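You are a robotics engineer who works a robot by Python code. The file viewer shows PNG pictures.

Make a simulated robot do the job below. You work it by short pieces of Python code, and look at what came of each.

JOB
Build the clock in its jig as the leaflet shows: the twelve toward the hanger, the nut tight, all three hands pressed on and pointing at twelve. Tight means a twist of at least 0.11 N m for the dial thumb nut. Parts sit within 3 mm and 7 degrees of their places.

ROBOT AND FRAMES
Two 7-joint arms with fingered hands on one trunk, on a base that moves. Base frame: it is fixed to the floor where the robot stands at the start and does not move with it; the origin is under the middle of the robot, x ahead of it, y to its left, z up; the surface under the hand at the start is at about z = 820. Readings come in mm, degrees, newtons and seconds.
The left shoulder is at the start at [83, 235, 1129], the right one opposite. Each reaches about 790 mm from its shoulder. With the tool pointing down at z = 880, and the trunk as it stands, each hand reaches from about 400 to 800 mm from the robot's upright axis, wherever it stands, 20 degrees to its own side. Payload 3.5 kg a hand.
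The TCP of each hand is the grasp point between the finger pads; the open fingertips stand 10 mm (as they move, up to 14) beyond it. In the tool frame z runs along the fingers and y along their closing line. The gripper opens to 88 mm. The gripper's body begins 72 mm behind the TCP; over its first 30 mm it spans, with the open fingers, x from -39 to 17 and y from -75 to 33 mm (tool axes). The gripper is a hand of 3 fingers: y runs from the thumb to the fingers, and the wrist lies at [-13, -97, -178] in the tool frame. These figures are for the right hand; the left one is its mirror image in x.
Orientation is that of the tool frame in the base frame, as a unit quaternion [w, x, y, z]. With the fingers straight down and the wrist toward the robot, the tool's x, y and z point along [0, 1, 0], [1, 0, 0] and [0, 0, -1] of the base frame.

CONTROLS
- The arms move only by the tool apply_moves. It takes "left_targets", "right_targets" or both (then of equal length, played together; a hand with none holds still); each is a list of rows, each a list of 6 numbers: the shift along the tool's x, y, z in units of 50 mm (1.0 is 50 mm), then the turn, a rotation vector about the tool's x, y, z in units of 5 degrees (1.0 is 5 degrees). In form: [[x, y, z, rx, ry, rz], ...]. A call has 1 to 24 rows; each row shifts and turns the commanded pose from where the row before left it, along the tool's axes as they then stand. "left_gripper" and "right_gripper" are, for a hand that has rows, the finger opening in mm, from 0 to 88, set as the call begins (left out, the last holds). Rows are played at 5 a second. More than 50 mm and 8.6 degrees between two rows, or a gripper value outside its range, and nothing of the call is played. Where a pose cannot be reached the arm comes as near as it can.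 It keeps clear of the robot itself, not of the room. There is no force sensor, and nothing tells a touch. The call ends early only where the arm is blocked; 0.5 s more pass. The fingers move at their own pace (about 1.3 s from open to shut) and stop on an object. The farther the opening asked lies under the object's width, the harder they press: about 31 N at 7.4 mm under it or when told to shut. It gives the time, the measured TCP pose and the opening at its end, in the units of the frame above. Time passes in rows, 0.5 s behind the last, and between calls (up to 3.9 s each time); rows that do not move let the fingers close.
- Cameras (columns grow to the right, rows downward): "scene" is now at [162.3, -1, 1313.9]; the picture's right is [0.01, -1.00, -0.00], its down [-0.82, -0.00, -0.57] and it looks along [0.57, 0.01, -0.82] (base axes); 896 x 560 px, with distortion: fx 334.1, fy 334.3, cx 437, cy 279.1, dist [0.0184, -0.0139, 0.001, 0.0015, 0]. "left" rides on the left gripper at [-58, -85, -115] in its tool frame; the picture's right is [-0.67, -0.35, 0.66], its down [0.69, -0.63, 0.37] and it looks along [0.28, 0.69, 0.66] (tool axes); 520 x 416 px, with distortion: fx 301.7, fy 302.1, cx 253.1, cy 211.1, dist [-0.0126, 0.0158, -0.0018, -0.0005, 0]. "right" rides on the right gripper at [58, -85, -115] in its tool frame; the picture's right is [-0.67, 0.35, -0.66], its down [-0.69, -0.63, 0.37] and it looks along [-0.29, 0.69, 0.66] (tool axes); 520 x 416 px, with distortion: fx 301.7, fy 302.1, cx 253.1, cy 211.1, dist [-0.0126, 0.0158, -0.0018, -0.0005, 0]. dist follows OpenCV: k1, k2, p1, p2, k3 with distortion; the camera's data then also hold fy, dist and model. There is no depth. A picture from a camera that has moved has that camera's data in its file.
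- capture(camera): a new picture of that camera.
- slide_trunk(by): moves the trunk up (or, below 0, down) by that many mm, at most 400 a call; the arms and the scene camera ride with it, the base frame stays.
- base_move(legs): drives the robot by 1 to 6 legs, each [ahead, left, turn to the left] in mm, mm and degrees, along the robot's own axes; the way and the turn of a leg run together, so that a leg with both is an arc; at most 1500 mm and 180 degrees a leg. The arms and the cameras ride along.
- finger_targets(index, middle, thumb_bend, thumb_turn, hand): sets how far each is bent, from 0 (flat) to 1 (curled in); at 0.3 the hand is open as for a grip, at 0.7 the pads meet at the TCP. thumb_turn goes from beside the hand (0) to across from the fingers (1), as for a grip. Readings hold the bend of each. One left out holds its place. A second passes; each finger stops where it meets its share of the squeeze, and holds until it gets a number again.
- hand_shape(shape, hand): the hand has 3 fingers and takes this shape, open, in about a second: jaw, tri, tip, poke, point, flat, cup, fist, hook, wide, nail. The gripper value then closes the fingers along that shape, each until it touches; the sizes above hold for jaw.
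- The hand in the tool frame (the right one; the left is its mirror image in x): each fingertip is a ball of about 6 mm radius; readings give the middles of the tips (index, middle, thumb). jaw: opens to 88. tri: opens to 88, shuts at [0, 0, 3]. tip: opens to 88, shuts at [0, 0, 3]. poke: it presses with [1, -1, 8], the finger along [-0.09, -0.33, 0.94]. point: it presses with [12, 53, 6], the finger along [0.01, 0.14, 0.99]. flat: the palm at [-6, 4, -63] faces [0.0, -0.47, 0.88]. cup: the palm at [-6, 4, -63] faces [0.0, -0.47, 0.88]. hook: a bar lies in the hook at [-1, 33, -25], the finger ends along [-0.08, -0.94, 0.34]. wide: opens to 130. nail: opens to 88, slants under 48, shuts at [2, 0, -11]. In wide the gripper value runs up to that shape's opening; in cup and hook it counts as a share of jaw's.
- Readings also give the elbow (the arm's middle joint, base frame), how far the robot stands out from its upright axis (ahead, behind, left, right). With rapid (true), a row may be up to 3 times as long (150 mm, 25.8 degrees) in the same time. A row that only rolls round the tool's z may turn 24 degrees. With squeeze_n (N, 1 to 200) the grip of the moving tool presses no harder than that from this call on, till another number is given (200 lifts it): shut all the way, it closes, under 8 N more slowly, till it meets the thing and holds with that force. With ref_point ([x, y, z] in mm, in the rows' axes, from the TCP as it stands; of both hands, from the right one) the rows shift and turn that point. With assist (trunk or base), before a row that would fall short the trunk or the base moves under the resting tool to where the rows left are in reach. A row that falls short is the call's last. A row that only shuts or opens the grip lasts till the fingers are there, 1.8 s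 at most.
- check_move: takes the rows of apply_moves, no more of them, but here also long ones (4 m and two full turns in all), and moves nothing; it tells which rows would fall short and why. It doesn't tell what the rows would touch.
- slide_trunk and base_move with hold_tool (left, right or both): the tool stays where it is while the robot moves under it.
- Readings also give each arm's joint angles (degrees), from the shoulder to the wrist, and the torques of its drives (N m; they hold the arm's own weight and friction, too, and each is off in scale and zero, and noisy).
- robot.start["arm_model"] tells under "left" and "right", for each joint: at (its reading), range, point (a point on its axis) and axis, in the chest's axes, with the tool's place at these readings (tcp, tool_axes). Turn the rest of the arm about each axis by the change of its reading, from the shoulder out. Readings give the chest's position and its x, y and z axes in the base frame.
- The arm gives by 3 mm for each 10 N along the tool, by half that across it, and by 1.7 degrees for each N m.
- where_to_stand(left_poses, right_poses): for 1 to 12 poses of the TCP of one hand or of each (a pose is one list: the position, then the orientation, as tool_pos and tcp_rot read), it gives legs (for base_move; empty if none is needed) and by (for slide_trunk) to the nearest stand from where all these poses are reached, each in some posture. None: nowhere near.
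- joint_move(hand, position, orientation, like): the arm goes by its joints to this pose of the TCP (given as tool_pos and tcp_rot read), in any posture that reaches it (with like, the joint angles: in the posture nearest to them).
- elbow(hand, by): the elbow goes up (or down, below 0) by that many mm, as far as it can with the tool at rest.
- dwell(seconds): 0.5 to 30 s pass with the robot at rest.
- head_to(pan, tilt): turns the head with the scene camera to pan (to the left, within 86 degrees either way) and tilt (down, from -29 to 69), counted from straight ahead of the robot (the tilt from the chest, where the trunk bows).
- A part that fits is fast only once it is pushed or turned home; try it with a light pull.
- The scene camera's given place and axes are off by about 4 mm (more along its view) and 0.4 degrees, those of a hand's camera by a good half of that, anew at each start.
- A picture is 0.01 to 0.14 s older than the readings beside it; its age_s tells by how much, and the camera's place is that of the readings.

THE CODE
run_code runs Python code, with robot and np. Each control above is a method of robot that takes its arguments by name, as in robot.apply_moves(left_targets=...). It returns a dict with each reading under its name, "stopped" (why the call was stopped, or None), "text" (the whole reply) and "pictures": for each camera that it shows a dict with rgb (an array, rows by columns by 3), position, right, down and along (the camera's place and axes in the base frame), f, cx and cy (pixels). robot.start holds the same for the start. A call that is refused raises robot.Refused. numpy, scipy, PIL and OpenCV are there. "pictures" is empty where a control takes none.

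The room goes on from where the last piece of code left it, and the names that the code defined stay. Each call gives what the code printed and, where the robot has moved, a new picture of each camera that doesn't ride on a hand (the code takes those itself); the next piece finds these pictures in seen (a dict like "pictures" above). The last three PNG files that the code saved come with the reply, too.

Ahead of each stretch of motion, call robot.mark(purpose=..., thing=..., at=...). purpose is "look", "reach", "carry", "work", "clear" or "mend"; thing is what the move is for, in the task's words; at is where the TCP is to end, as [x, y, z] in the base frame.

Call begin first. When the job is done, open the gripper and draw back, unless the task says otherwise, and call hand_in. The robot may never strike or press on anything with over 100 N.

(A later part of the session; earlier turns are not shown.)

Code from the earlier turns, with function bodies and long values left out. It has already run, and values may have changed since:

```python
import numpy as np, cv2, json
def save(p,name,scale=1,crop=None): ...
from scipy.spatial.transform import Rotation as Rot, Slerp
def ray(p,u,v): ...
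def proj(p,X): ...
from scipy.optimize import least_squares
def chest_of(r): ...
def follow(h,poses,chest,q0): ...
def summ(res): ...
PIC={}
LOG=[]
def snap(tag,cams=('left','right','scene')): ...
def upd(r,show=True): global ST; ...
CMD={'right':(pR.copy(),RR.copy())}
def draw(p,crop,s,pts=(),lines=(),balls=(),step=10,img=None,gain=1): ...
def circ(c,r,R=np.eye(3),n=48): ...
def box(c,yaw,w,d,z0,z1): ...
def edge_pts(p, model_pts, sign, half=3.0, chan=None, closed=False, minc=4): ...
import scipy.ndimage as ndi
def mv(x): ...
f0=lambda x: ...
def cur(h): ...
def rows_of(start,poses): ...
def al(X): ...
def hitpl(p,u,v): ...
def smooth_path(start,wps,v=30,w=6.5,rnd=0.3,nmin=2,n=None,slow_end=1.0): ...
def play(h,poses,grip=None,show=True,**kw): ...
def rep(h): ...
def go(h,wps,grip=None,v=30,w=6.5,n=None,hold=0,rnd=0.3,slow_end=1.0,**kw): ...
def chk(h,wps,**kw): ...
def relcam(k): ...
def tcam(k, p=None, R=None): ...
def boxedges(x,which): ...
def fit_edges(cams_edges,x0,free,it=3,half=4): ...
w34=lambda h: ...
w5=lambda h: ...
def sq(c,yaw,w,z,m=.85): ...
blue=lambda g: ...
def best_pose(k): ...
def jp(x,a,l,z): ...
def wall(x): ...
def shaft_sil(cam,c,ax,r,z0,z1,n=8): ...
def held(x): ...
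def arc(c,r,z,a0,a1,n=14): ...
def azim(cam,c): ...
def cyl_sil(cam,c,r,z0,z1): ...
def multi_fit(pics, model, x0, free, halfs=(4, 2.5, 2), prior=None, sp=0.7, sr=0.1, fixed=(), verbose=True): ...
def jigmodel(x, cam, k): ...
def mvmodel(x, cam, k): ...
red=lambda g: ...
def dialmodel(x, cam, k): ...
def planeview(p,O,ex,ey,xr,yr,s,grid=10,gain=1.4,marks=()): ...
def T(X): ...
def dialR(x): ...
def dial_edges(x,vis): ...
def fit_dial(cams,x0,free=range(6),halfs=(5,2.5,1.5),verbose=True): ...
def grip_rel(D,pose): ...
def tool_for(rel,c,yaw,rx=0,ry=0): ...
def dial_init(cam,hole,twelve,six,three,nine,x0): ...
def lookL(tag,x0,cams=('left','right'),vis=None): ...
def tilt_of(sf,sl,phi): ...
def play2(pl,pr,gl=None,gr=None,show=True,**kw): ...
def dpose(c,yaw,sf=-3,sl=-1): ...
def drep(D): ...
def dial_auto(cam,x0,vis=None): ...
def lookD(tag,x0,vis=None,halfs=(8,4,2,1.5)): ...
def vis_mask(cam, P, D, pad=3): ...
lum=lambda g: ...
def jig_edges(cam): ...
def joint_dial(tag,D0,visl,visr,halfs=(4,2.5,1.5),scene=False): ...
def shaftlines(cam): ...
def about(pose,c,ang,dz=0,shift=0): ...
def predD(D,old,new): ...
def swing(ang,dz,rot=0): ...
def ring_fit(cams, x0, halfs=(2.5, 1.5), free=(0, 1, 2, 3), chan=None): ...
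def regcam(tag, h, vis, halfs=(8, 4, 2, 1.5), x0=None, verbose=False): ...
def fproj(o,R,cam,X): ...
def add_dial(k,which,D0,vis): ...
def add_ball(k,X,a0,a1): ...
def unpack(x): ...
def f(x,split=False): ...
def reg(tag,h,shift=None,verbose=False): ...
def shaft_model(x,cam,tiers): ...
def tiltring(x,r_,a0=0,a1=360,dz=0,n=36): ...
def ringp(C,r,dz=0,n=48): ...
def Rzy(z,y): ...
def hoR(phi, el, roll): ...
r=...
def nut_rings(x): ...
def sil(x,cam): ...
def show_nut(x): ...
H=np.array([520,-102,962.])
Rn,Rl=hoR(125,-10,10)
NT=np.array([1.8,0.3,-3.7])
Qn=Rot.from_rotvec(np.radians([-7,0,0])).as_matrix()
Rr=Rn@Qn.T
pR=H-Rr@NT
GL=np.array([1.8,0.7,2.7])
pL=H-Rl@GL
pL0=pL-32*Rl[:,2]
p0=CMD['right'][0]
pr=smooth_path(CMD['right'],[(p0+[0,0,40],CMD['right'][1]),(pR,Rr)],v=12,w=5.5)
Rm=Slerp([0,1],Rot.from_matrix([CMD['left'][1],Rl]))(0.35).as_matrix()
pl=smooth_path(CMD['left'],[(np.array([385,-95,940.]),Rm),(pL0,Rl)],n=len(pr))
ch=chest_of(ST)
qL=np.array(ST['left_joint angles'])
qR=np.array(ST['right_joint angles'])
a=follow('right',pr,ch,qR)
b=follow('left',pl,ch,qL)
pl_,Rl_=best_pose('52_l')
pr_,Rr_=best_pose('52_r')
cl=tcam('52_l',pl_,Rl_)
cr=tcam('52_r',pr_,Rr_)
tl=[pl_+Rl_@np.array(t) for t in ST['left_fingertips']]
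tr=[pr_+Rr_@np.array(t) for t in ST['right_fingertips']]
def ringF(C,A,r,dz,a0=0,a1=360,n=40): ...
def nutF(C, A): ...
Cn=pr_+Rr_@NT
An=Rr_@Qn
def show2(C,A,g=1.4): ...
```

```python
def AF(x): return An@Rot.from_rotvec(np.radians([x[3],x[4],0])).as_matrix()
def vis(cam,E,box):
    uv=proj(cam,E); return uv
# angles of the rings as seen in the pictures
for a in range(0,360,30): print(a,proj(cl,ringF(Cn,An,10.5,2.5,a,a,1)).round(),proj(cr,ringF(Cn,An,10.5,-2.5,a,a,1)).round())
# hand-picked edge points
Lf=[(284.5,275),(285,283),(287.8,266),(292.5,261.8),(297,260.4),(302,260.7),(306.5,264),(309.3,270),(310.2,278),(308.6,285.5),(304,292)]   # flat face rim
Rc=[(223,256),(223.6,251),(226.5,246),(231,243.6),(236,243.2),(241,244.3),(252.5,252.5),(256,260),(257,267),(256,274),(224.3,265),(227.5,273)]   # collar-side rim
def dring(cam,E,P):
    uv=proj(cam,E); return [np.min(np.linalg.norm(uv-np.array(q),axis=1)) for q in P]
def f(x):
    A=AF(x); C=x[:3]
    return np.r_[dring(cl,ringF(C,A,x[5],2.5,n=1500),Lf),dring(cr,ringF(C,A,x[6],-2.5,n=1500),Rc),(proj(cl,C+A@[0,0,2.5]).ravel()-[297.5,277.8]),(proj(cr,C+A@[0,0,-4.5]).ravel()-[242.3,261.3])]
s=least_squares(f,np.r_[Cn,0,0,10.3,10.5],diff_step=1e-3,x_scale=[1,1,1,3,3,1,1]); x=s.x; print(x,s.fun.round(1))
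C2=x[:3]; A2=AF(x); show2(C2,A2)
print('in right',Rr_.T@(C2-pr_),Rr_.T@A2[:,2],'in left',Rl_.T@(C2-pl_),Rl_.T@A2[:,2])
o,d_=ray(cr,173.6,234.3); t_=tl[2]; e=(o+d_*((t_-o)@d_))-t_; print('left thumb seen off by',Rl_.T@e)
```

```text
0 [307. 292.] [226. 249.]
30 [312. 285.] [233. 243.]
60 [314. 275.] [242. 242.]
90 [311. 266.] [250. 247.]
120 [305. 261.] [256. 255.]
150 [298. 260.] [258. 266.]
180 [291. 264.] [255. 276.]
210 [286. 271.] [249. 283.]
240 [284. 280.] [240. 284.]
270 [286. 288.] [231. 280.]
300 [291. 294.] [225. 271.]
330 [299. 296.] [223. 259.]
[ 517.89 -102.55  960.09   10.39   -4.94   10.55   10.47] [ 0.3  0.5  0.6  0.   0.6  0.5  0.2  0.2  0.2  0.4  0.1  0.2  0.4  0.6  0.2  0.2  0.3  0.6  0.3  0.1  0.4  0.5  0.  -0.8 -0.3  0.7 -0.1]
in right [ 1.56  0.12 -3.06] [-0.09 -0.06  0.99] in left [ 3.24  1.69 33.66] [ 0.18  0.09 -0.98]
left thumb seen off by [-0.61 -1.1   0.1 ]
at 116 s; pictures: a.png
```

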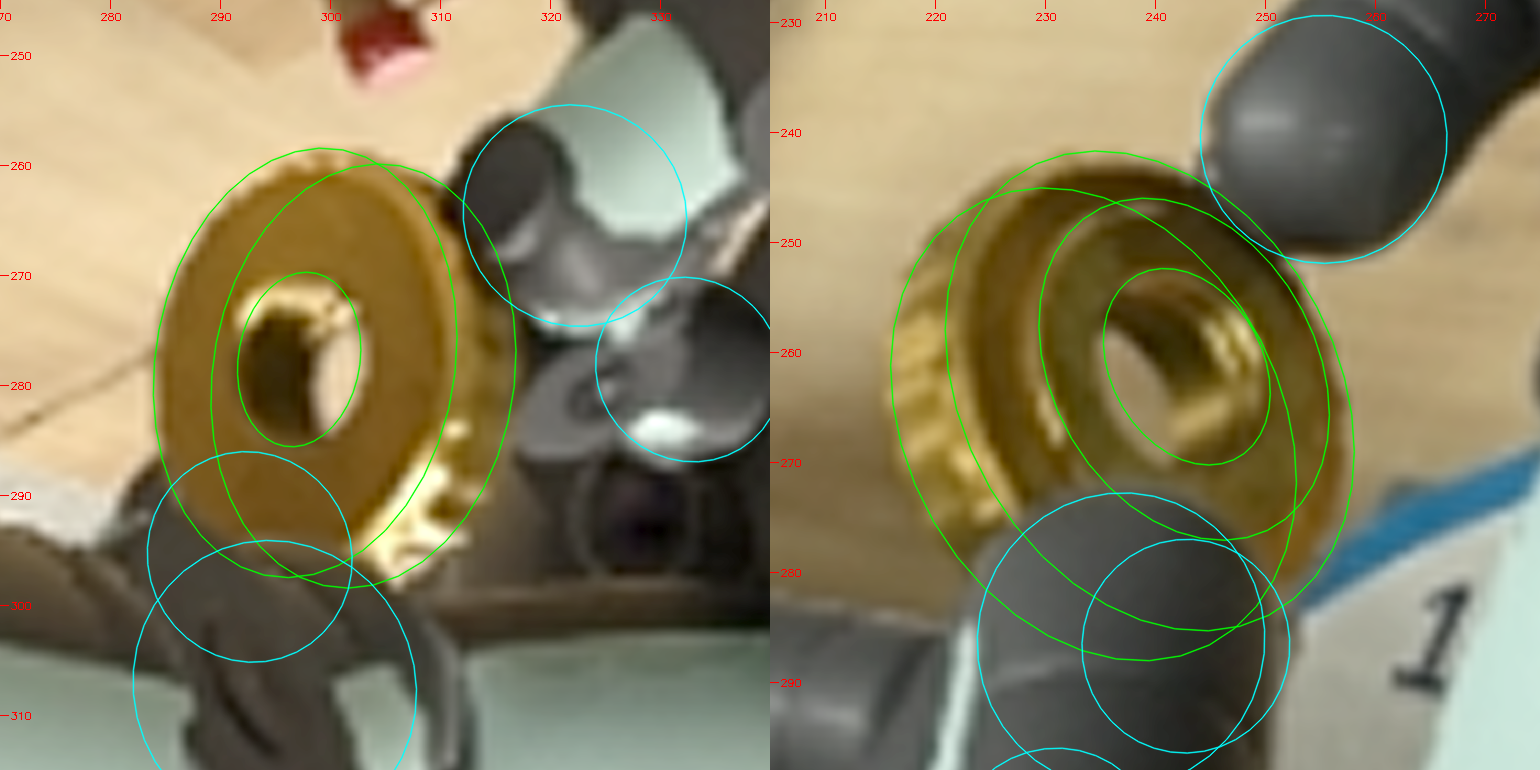

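```python
def minrot(a,b):
    a=np.array(a,float)/np.linalg.norm(a); b=np.array(b,float)/np.linalg.norm(b); v=np.cross(a,b); s_=np.linalg.norm(v)
    return np.eye(3) if s_<1e-9 else Rot.from_rotvec(v/s_*np.arctan2(s_,a@b)).as_matrix()
Cl=Rl_.T@(C2-pl_)+[0.3,0.5,0]; nl=-(Rl_.T@A2[:,2]); pc,Rc_=CMD['left']
Rl2=Rc_@minrot([0,0,1],nl); GL=np.array([1.8,0.7,2.6]); pL2=pc+Rc_@Cl-Rl2@GL
print(pL2,Rl2,summ(follow('left',smooth_path(CMD['left'],[(pL2,Rl2)],n=6),chest_of(ST),ST['left_joint angles'])))
robot.mark(purpose='mend',thing='dial thumb nut',at=list(pL2))
go('left',[(pL2-10*Rl2[:,2],Rl2),(pL2,Rl2)],n=7,slow_end=1.5)
snap('53',('left','right'))
pl_,Rl_=best_pose('53_l'); pr_,Rr_=best_pose('53_r'); cl=tcam('53_l',pl_,Rl_); cr=tcam('53_r',pr_,Rr_)
tl=[pl_+Rl_@np.array(t) for t in ST['left_fingertips']]; tr=[pr_+Rr_@np.array(t) for t in ST['right_fingertips']]
L_=nutF(pl_+Rl_@GL,Rl_@np.diag([1,-1,-1.]))
a=draw(cl,(225,215,325,315),7.5,gain=1.4,lines=L_[:3],balls=[(t,5.8) for t in tl+tr]); b=draw(cr,(190,215,290,315),7.5,gain=1.4,lines=L_[:2]+L_[3:],balls=[(t,5.8) for t in tl+tr])
save(np.hstack([a,b]),'a.png',1)
save(np.hstack([draw(cl,(225,215,325,315),7.5,gain=1.4),draw(cr,(190,215,290,315),7.5,gain=1.4)]),'b.png',1); rep('right')
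```

```text
[517.34 -99.28 960.38] [[-0.71  0.01  0.71]
 [-0.68 -0.3  -0.67]
 [ 0.21 -0.95  0.22]] (e0 m43 s0.27 z1095)
t 118.9 left tcp [517.4 -98.9 959.2] err [ 0.06  0.38 -1.18] rot err [-0.21  0.18 -0.09] w 39.1 
   tips [[-5.2, 26.0, 3.1], [9.2, 25.5, 2.9], [0.0, -26.1, 2.4]] bend [0.52, 0.52, 0.52, 1.0] 
   q [80.1, 18.1, -70.6, 86.0, 47.6, -31.2, -124.7] tq [10.98, 2.03, 3.67, 1.69, -0.17, 0.61, -0.18] elbow [237.9, 294.3, 1033.1]
t 118.9 right tcp [ 516.1 -100.4  958.2] err [-1.15 -0.5  -1.55] rot err [ 0.16 -0.15  0.1 ] w 16.1 
   tips [[1.8, 14.2, -9.3], [-7.6, -2.2, -48.4], [2.0, -15.5, -11.3]] bend [0.72, 1.0, 0.5, 1.0] 
   q [40.1, 52.0, -14.7, 75.8, 153.2, -86.5, 41.6] tq [11.39, 9.17, 4.85, 2.89, 0.53, 0.34, -0.02] elbow [288.6, -392.1, 969.9]
at 119 s; pictures: scene, a.png, b.png
```

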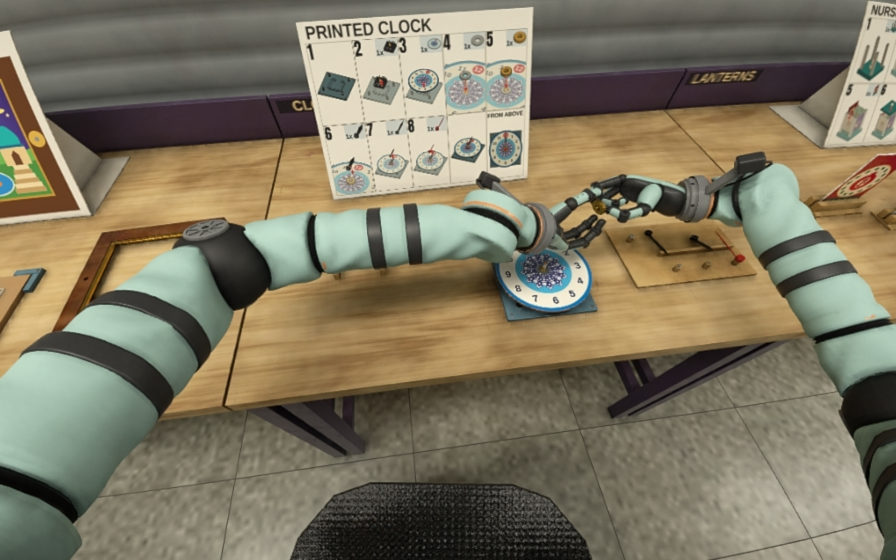

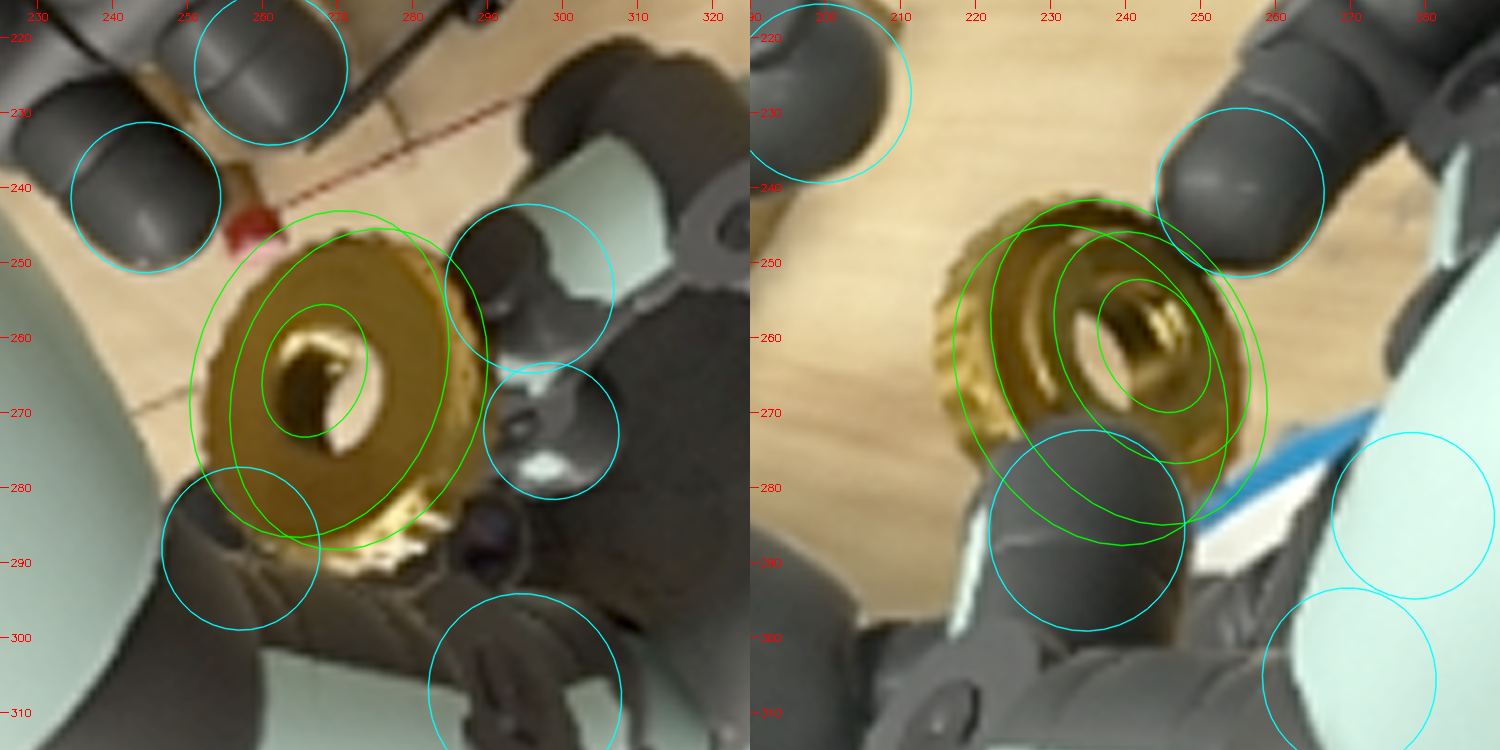

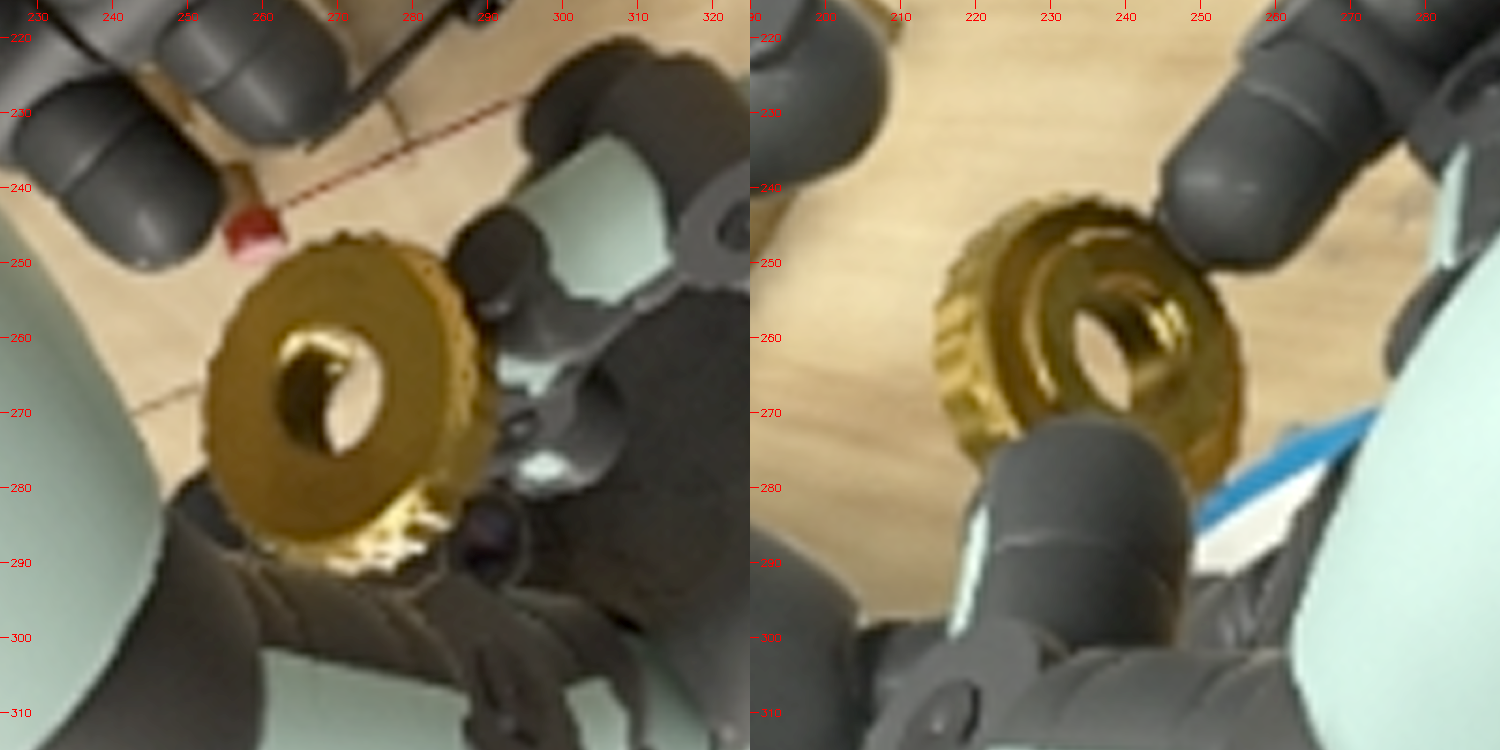

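```python
Lf=[(252.7,270),(253.3,263),(256.3,256),(261.5,250.5),(268,247.5),(275,247.3),(281,251),(284.3,258),(284.6,266),(282.5,274),(277.5,281),(270,286),(263,286.7),(257,283.5),(253.8,277)]
Rc=[(222.3,258),(223,252),(226,246.5),(230.5,243.2),(236,242.2),(241,243.5),(251.5,253),(255,261),(255.8,268),(254.5,275),(223.6,266),(226,272)]
An=A2
def f(x):
    A=AF(x); C=x[:3]
    return np.r_[dring(cl,ringF(C,A,10.45,2.5,n=1500),Lf),dring(cr,ringF(C,A,10.47,-2.5,n=1500),Rc),(proj(cl,C+A@[0,0,2.5]).ravel()-[269,267]),(proj(cr,C+A@[0,0,-4.5]).ravel()-[240.2,260.6])]
s=least_squares(f,np.r_[C2,0,0],diff_step=1e-3,x_scale=[1,1,1,3,3]); x=s.x; print(x,s.fun.round(1))
C3=x[:3]; A3=AF(x)
print('in right',Rr_.T@(C3-pr_),Rr_.T@A3[:,2],'in left',Rl_.T@(C3-pl_),Rl_.T@A3[:,2])
o,d_=ray(cr,198.3,228.6); t_=tl[2]; e=(o+d_*((t_-o)@d_))-t_; print('left thumb seen off by',Rl_.T@e)
L_=nutF(C3,A3)
a=draw(cl,(225,215,325,315),7.5,gain=1.4,lines=L_[:3],balls=[(t,5.8) for t in tl+tr]); b=draw(cr,(180,210,280,310),7.5,gain=1.4,lines=L_[:2]+L_[3:],balls=[(t,5.8) for t in tl+tr])
save(np.hstack([a,b]),'a.png',1)
```

```text
[ 518.14 -101.93  960.67   -1.      0.96] [ 1.2  0.7  0.5  0.6  0.7  0.1  0.6  0.6  0.4  0.4  0.   0.2  0.3  0.4  1.2  0.3  0.5  0.8  0.9  0.7  0.7  0.7  0.5  0.4  0.1  0.1  0.7 -1.7 -0.7  1.9 -0.7]
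in right [ 2.27  0.59 -2.86] [-0.07 -0.04  1.  ] in left [ 2.04 -0.54  2.72] [-0.02 -0.02 -1.  ]
left thumb seen off by [ 0.61 -0.02 -0.51]
at 119 s; pictures: a.png
```

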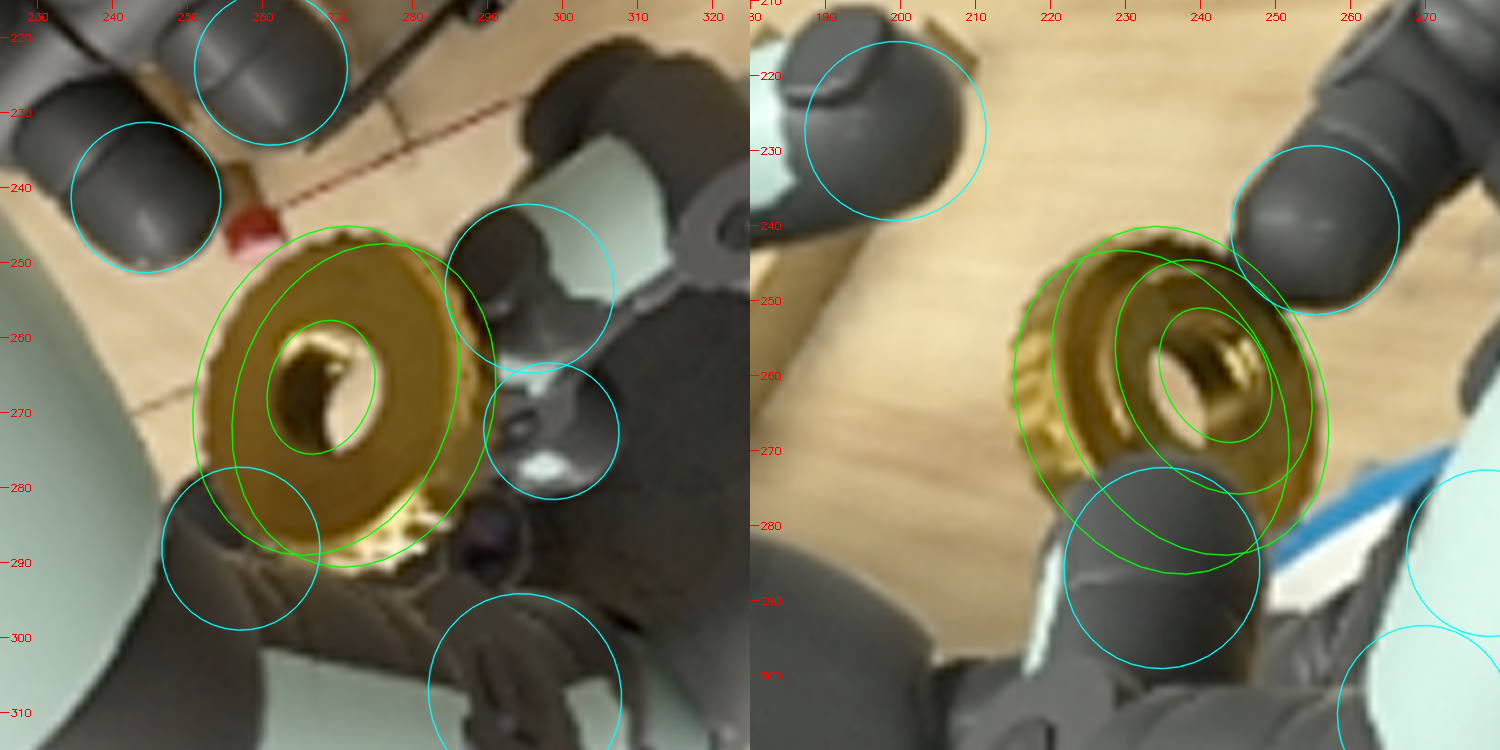

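```python
p,Rl2=CMD['left']; p=p+Rl2@np.array([0.1,-1.0,0.5])
robot.mark(purpose='mend',thing='dial thumb nut',at=list(p))
play('left',[(p,Rl2)]*3,grip=0,squeeze_n=10)
snap('54',('left','right'))
def both(tag,cl_=(225,215,325,315),cr_=(190,215,290,315),s=7.5,g=1.4,name='a.png'):
    save(np.hstack([draw(PIC[tag+'_l'],cl_,s,gain=g),draw(PIC[tag+'_r'],cr_,s,gain=g)]),name,1)
both('54'); rep('right')
```

```text
t 120.0 left tcp [517.7 -98.  960.6] err [ 0.09  1.38 -0.87] rot err [-0.14  0.18 -0.27] w 13.8 
   tips [[-5.1, 14.1, 4.3], [9.0, 15.4, 3.6], [0.0, -16.1, 3.4]] bend [0.62, 0.6, 0.63, 1.0] 
   q [80.3, 18.1, -70.7, 85.9, 47.8, -31.2, -124.7] tq [10.88, 2.06, 4.16, 2.03, -0.36, 0.73, -0.28] elbow [239.9, 293.5, 1030.4]
t 120.0 right tcp [ 516.1 -100.3  958.6] err [-1.15 -0.4  -1.15] rot err [ 0.16 -0.15  0.1 ] w 15.8 
   tips [[2.0, 13.3, -10.2], [-7.6, -2.2, -48.4], [2.2, -15.9, -10.9]] bend [0.72, 1.0, 0.5, 1.0] 
   q [40.1, 52.0, -14.7, 75.8, 153.2, -86.5, 41.6] tq [11.03, 9.03, 4.41, 2.28, 0.35, 0.13, 0.01] elbow [288.6, -392.1, 969.9]
at 120 s; pictures: scene, a.png
```

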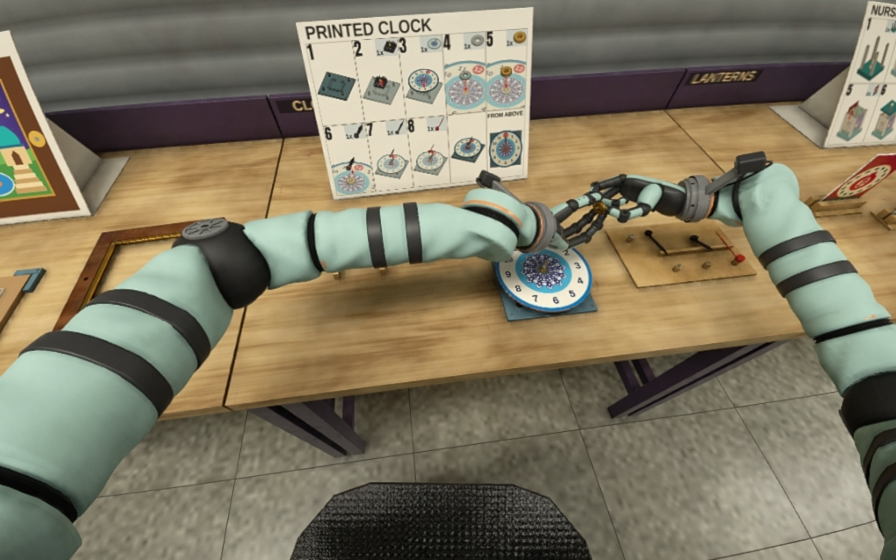

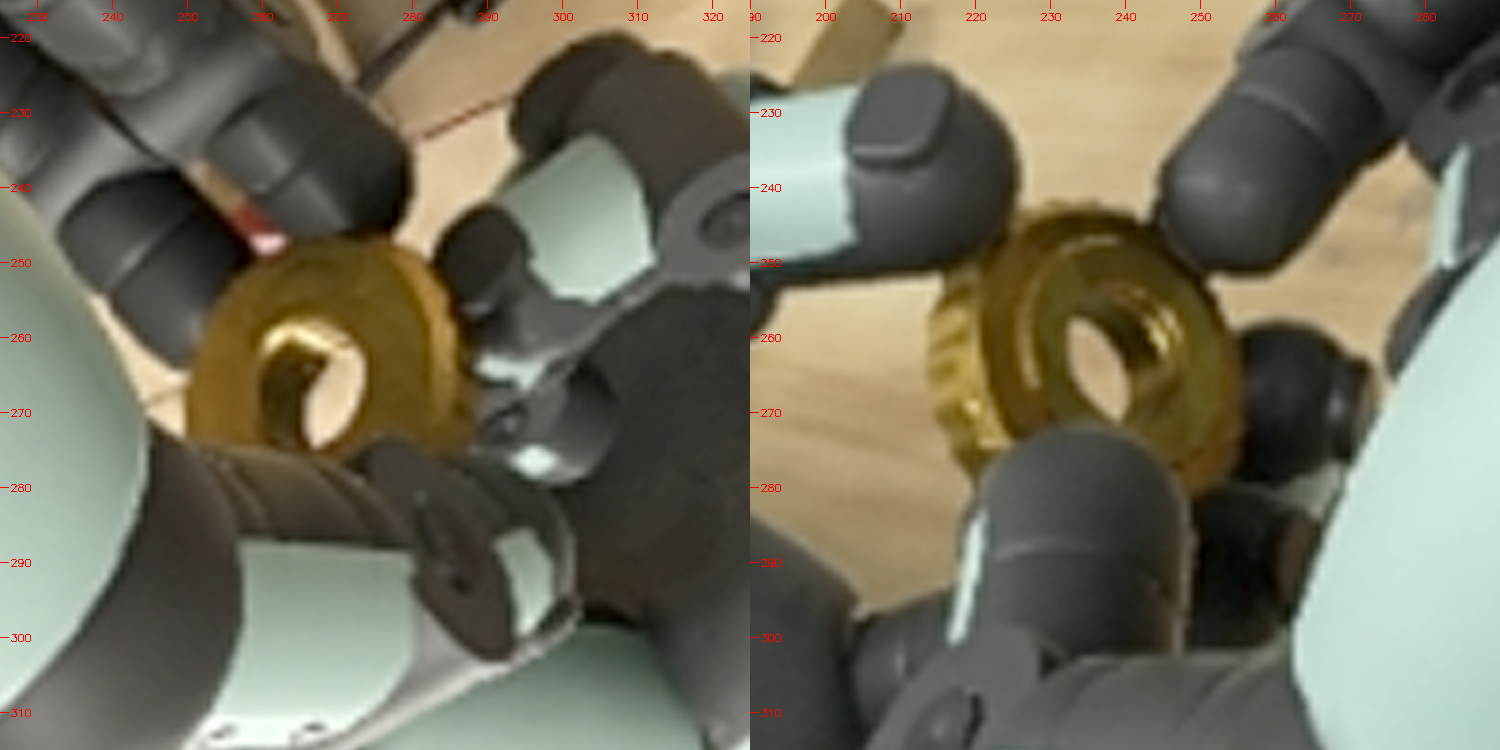

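```python
pl_,Rl_=best_pose('54_l'); pr_,Rr_=best_pose('54_r'); cl=tcam('54_l',pl_,Rl_); cr=tcam('54_r',pr_,Rr_)
tl=[pl_+Rl_@np.array(t) for t in ST['left_fingertips']]; tr=[pr_+Rr_@np.array(t) for t in ST['right_fingertips']]
Lf=[(250,270),(251,263),(254.3,256),(259.5,250.5),(266,247.3),(273,247),(278.5,250),(282,257),(282.5,265),(281,272)]
Rc=[(220.5,259),(221.3,253),(224.5,247.5),(229,244),(234.5,242.8),(240,244),(251,253.5),(254.3,261),(255.3,268),(254,275),(222,267),(224.8,273)]
An=A3
def f(x):
    A=AF(x); C=x[:3]; sh=Rl_@x[5:8]
    return np.r_[dring(cl,ringF(C,A,10.45,2.5,n=1500),Lf),dring(cr,ringF(C+sh,A,10.47,-2.5,n=1500),Rc),(proj(cl,C+A@[0,0,2.5]).ravel()-[266.6,266.6]),(proj(cr,C+sh+A@[0,0,-4.5]).ravel()-[239.3,261.5]),
       proj(cr,tl[2]+sh).ravel()-[214.2,238.2],proj(cr,tl[0]+sh).ravel()-[261,269],x[5:8]*.5]
s=least_squares(f,np.r_[C3,0,0,0.1,0.1,0.1],diff_step=1e-3,x_scale=[1,1,1,3,3,1,1,1]); x=s.x; print(x,s.fun.round(1))
C4=x[:3]; A4=AF(x); sh=Rl_@x[5:8]
print('in left',Rl_.T@(C4-pl_),Rl_.T@A4[:,2]); print('tips in nut frame',[ (A4.T@(t-C4)).round(1) for t in tl])
L_=nutF(C4,A4)
a=draw(cl,(225,215,325,315),7.5,gain=1.4,lines=L_[:3],balls=[(t,5.8) for t in tl]); b=draw(cr,(180,210,280,310),7.5,gain=1.6,lines=[l+sh for l in L_[:2]+L_[3:]],balls=[(t+sh,5.8) for t in tl])
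save(np.hstack([a,b]),'a.png',1)
```

```text
[ 517.69 -102.43  961.07   -1.68   -0.91   -0.25   -0.07   -0.96] [ 0.1  0.   0.1  0.   0.1  0.3  0.6  0.1  0.1  0.   0.3  0.2  0.4  0.1  0.1  0.1  0.1  0.1  0.1  0.1  0.5  0.4 -0.9 -0.3  1.3  0.  -0.5  0.7  0.5 -0.6 -0.1
 -0.  -0.5]
in left [3.1  0.41 3.1 ] [-0.05 -0.   -1.  ]
tips in nut frame [array([-13.8,   8.1,  -0.8]), array([-14.9,  -6. ,  -0.8]), array([16.5,  3.2, -0.2])]
at 120 s; pictures: a.png
```

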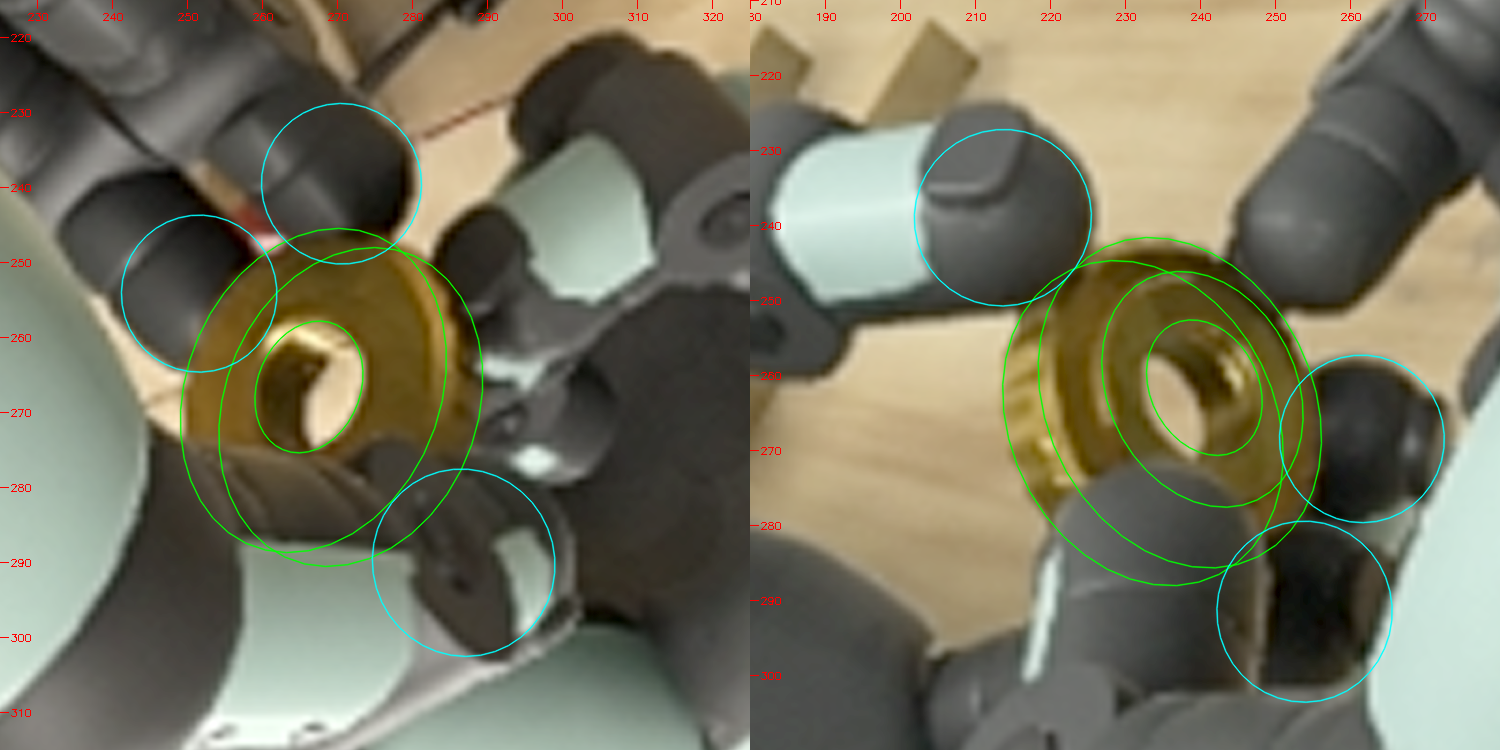

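```python
p,Rr=CMD['right']; pb=p-30*Rr[:,2]
robot.mark(purpose='clear',thing='dial thumb nut',at=list(pb))
play('right',[(p,Rr)]*2+smooth_path((p,Rr),[(pb,Rr)],n=4),grip=36)
snap('55',('left','right')); both('55',cr_=(160,205,260,305)); rep('left')
```

```text
t 122.5 right tcp [ 534.6 -123.4  961.9] err [-2.48 -1.45 -2.4 ] rot err [ 0.16 -0.15  0.1 ] w 35.3 
   tips [[1.5, 23.5, -9.4], [-7.7, -2.5, -39.8], [1.1, -24.8, -10.4]] bend [0.62, 0.93, 0.41, 1.0] 
   q [42.4, 48.6, -8.2, 68.0, 152.5, -97.3, 45.6] tq [12.15, 9.45, 3.99, 3.17, 0.46, 0.41, -0.01] elbow [297.1, -377.6, 965.3]
t 122.5 left tcp [517.7 -98.  961. ] err [ 0.09  1.38 -0.47] rot err [-0.14  0.18 -0.27] w 14.3 
   tips [[-5.1, 11.2, 2.8], [8.9, 13.8, 3.3], [0.7, -14.0, 1.6]] bend [0.66, 0.62, 0.63, 1.0] 
   q [80.2, 18.1, -70.7, 85.8, 47.8, -31.1, -124.7] tq [10.79, 1.36, 3.53, 1.67, -0.27, 0.6, -0.24] elbow [240.4, 295.1, 1030.3]
at 123 s; pictures: scene, a.png
```

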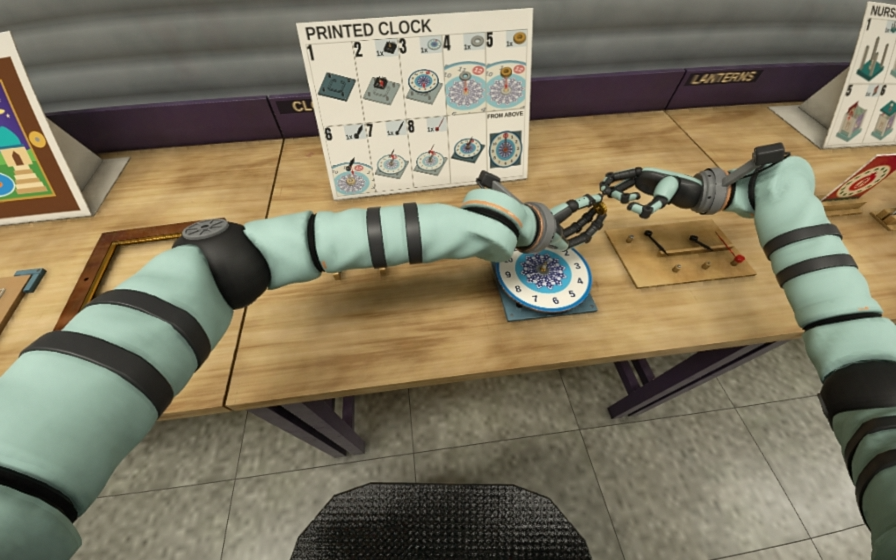

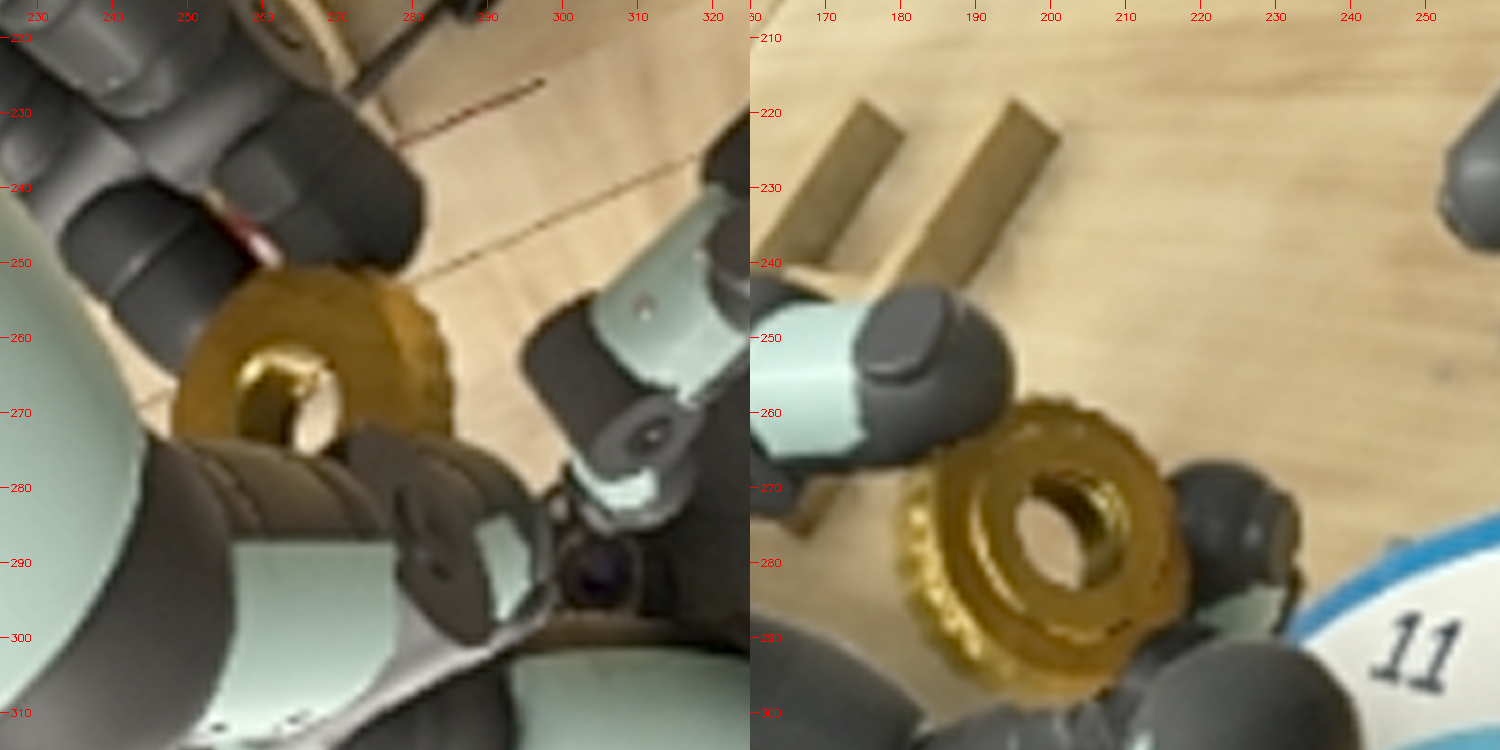

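```python
pl_,Rl_=best_pose('55_l'); pr_,Rr_=best_pose('55_r'); cl=tcam('55_l',pl_,Rl_); cr=tcam('55_r',pr_,Rr_)
tl=[pl_+Rl_@np.array(t) for t in ST['left_fingertips']]
Lf=[(248.3,272),(249.7,265),(253,258),(258,252.7),(264,250.5),(270,251),(275,254.5),(278,260),(279.4,266),(279,272)]
Rc=[(184.7,274),(186.3,267),(197,258.6),(203,258.7),(209,261.5),(214.3,267.5),(217.5,275),(218,282),(216,289),(186,282),(189.5,289),(195.5,294.5),(202,297)]
An=A4
def f(x):
    A=AF(x); C=x[:3]; sh=Rl_@x[5:8]
    return np.r_[dring(cl,ringF(C,A,10.45,2.5,n=1500),Lf),dring(cr,ringF(C+sh,A,10.47,-2.5,n=1500),Rc),(proj(cl,C+A@[0,0,2.5]).ravel()-[263.7,269.2]),(proj(cr,C+sh+A@[0,0,-4.5]).ravel()-[202.8,276.2]),
       proj(cr,tl[2]+sh).ravel()-[185,256.8],proj(cr,tl[0]+sh).ravel()-[223,275.5],x[5:8]*.5]
s=least_squares(f,np.r_[C4,1,1,0.1,0.1,0.1],diff_step=1e-3,x_scale=[1,1,1,3,3,1,1,1]); x=s.x; print(x,s.fun.round(1))
C5=x[:3]; A5=AF(x); sh=Rl_@x[5:8]
print('in left',Rl_.T@(C5-pl_),Rl_.T@A5[:,2]); print('tips in nut frame',[ (A5.T@(t-C5)).round(1) for t in tl])
L_=nutF(C5,A5)
a=draw(cl,(225,225,305,305),9,gain=1.4,lines=L_[:3],balls=[(t,5.8) for t in tl]); b=draw(cr,(165,235,245,315),9,gain=1.6,lines=[l+sh for l in L_[:2]+L_[3:]],balls=[(t+sh,5.8) for t in tl])
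save(np.hstack([a,b]),'a.png',1)
```

```text
[ 515.78 -103.72  962.35   -0.02   -0.61    0.48    0.03    0.01] [ 1.4  1.1  0.4  0.1  0.1  0.2  0.3  0.4  0.1  0.4  0.2  0.   0.3  0.4  0.2  0.4  0.5  0.3  0.1  0.4  0.   0.5  1.1 -1.2  0.6  1.  -0.4 -1.1  0.4 -0.5  0.7
  0.2  0.   0. ]
in left [ 5.48 -0.08  2.78] [-0.05  0.01 -1.  ]
tips in nut frame [array([-11.4,  10.5,   0.6]), array([-13.9,  -3.5,  -0.5]), array([13.9,  4.8,  1.3])]
at 123 s; pictures: a.png
```

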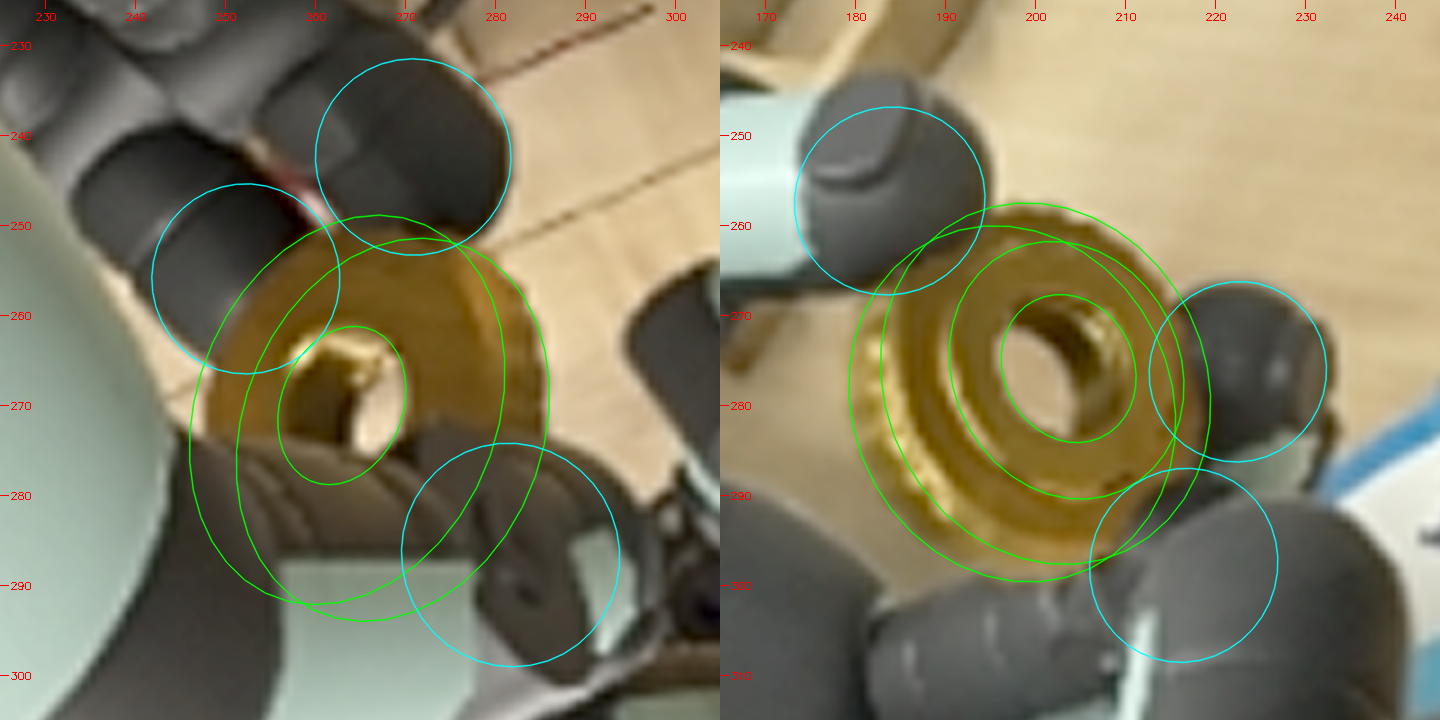

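```python
r=robot.capture(camera='left'); upd(r,False); rep('left')
snap('56',('left','right'))
save(np.vstack([np.hstack([draw(PIC[t+'_l'],(235,235,305,295),9,gain=1.4),draw(PIC[t+'_r'],(170,243,240,303),9,gain=1.4)]) for t in('55','56')]),'a.png',1)
```

```text
Traceback (most recent call last):
  File "code125", line 1, in <module>
    r=robot.capture(camera='left'); upd(r,False); rep('left')
                                                  ~~~^^^^^^^^
  File "code25", line 29, in rep
    p,R=cur(h); print('t',ST['t'],h,'tcp',p,'err',p-CMD[h][0],'rot err',np.degrees(Rot.from_matrix(R@CMD[h][1].T).as_rotvec()),'w',ST[h+'_gripper_width'],'\n   tips',ST[h+'_fingertips'],'bend',ST[h+'_bend'],'\n   q',ST[h+'_joint angles'],'tq',ST[h+'_joint torques'],'elbow',ST[h+'_elbow'])
        ~~~^^^
  File "code22", line 25, in cur
    def cur(h): return np.array(ST[h+'_tool_pos'],float),R_of(ST[h+'_tcp_rot'])
                                ~~^^^^^^^^^^^^^^^
KeyError: 'left_tool_pos'
at 123 s; pictures: none, as the robot has not moved
```

```python
print(LOG.pop()); ST=LOG[-1]
snap('56',('left','right'))
save(np.vstack([np.hstack([draw(PIC[t+'_l'],(235,235,305,295),9,gain=1.4),draw(PIC[t+'_r'],(170,243,240,303),9,gain=1.4)]) for t in('55','56')]),'a.png',1)
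```

```text
{'stopped': None, 'taken': ''}
at 123 s; pictures: a.png
```

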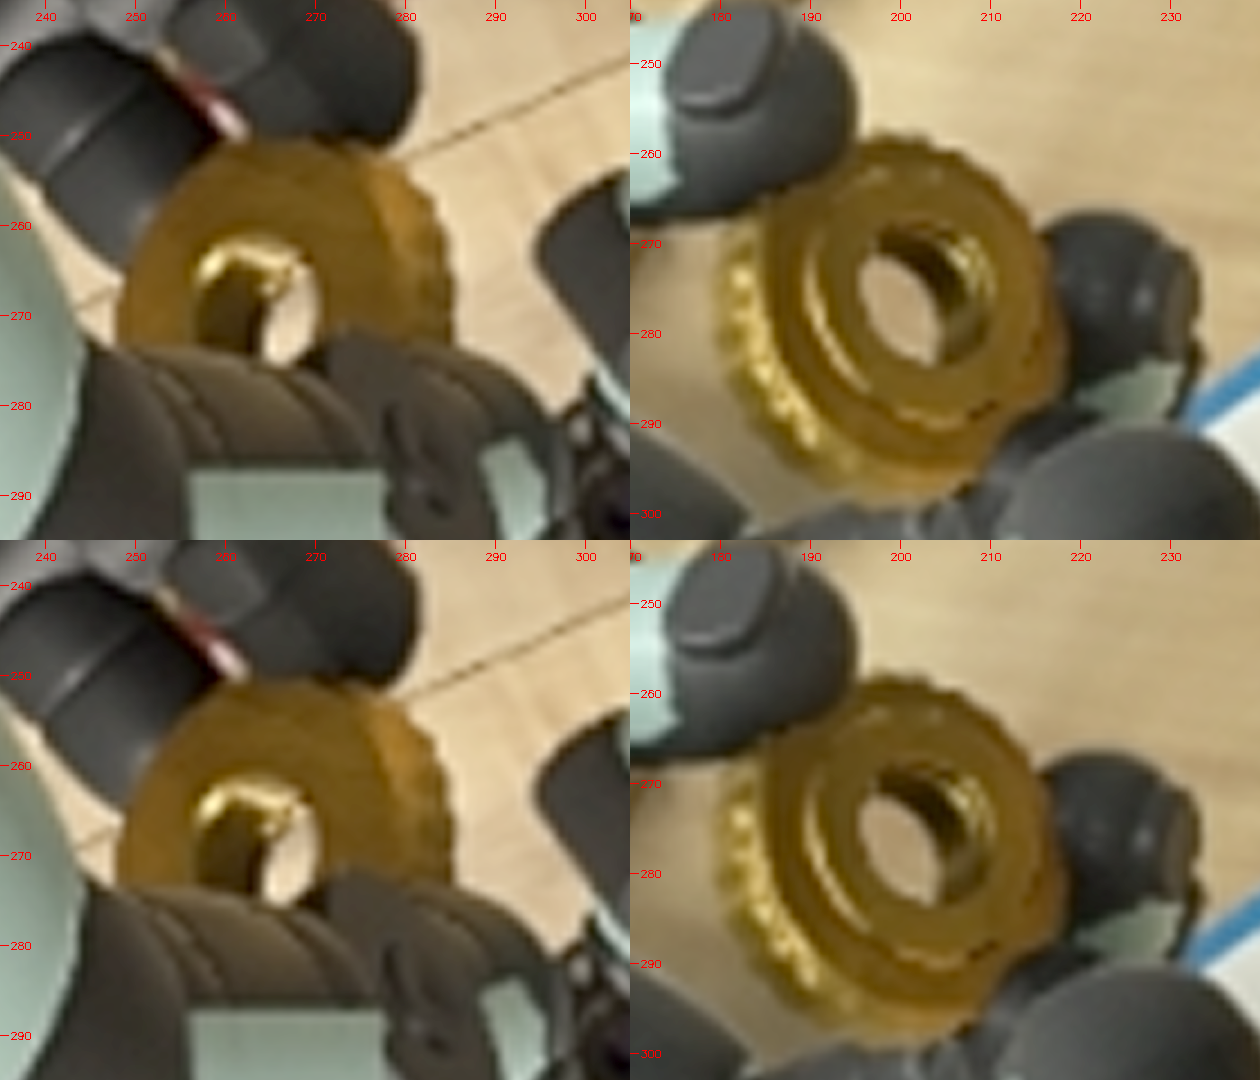

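```python
r=robot.dwell(seconds=0.5); upd(r,False); rep('left')
snap('57',('left','right'))
def shift_of(k0,k1,box):
    x0,y0,x1,y1=box; A=np.asarray(PIC[k0]['rgb']).astype(np.float32).mean(2); B=np.asarray(PIC[k1]['rgb']).astype(np.float32).mean(2)
    yy,xx=np.mgrid[y0:y1,x0:x1]; a=A[yy,xx]
    s=least_squares(lambda d:(ndi.map_coordinates(B,[yy+d[1],xx+d[0]],order=3)*d[2]-a).ravel(),[0.01,0.01,1.]); return s.x[:2]
print(shift_of('56_l','57_l',(250,254,284,272)),shift_of('56_r','57_r',(185,265,214,292)))
save(np.vstack([np.hstack([draw(PIC[t+'_l'],(235,235,305,295),9,gain=1.4),draw(PIC[t+'_r'],(170,243,240,303),9,gain=1.4)]) for t in('56','57')]),'a.png',1)
```

```text
t 123.0 left tcp [517.8 -98.  961. ] err [ 0.19  1.38 -0.47] rot err [-0.14  0.18 -0.27] w 14.3 
   tips [[-5.1, 11.2, 2.8], [8.9, 13.8, 3.3], [0.7, -14.0, 1.6]] bend [0.66, 0.62, 0.63, 1.0] 
   q [80.3, 18.1, -70.7, 85.8, 47.8, -31.1, -124.7] tq [11.13, 1.39, 3.73, 1.51, -0.31, 0.6, -0.23] elbow [240.4, 295.1, 1030.3]
[0.   0.01] [-0.45  0.69]
at 123 s; pictures: scene, a.png
```

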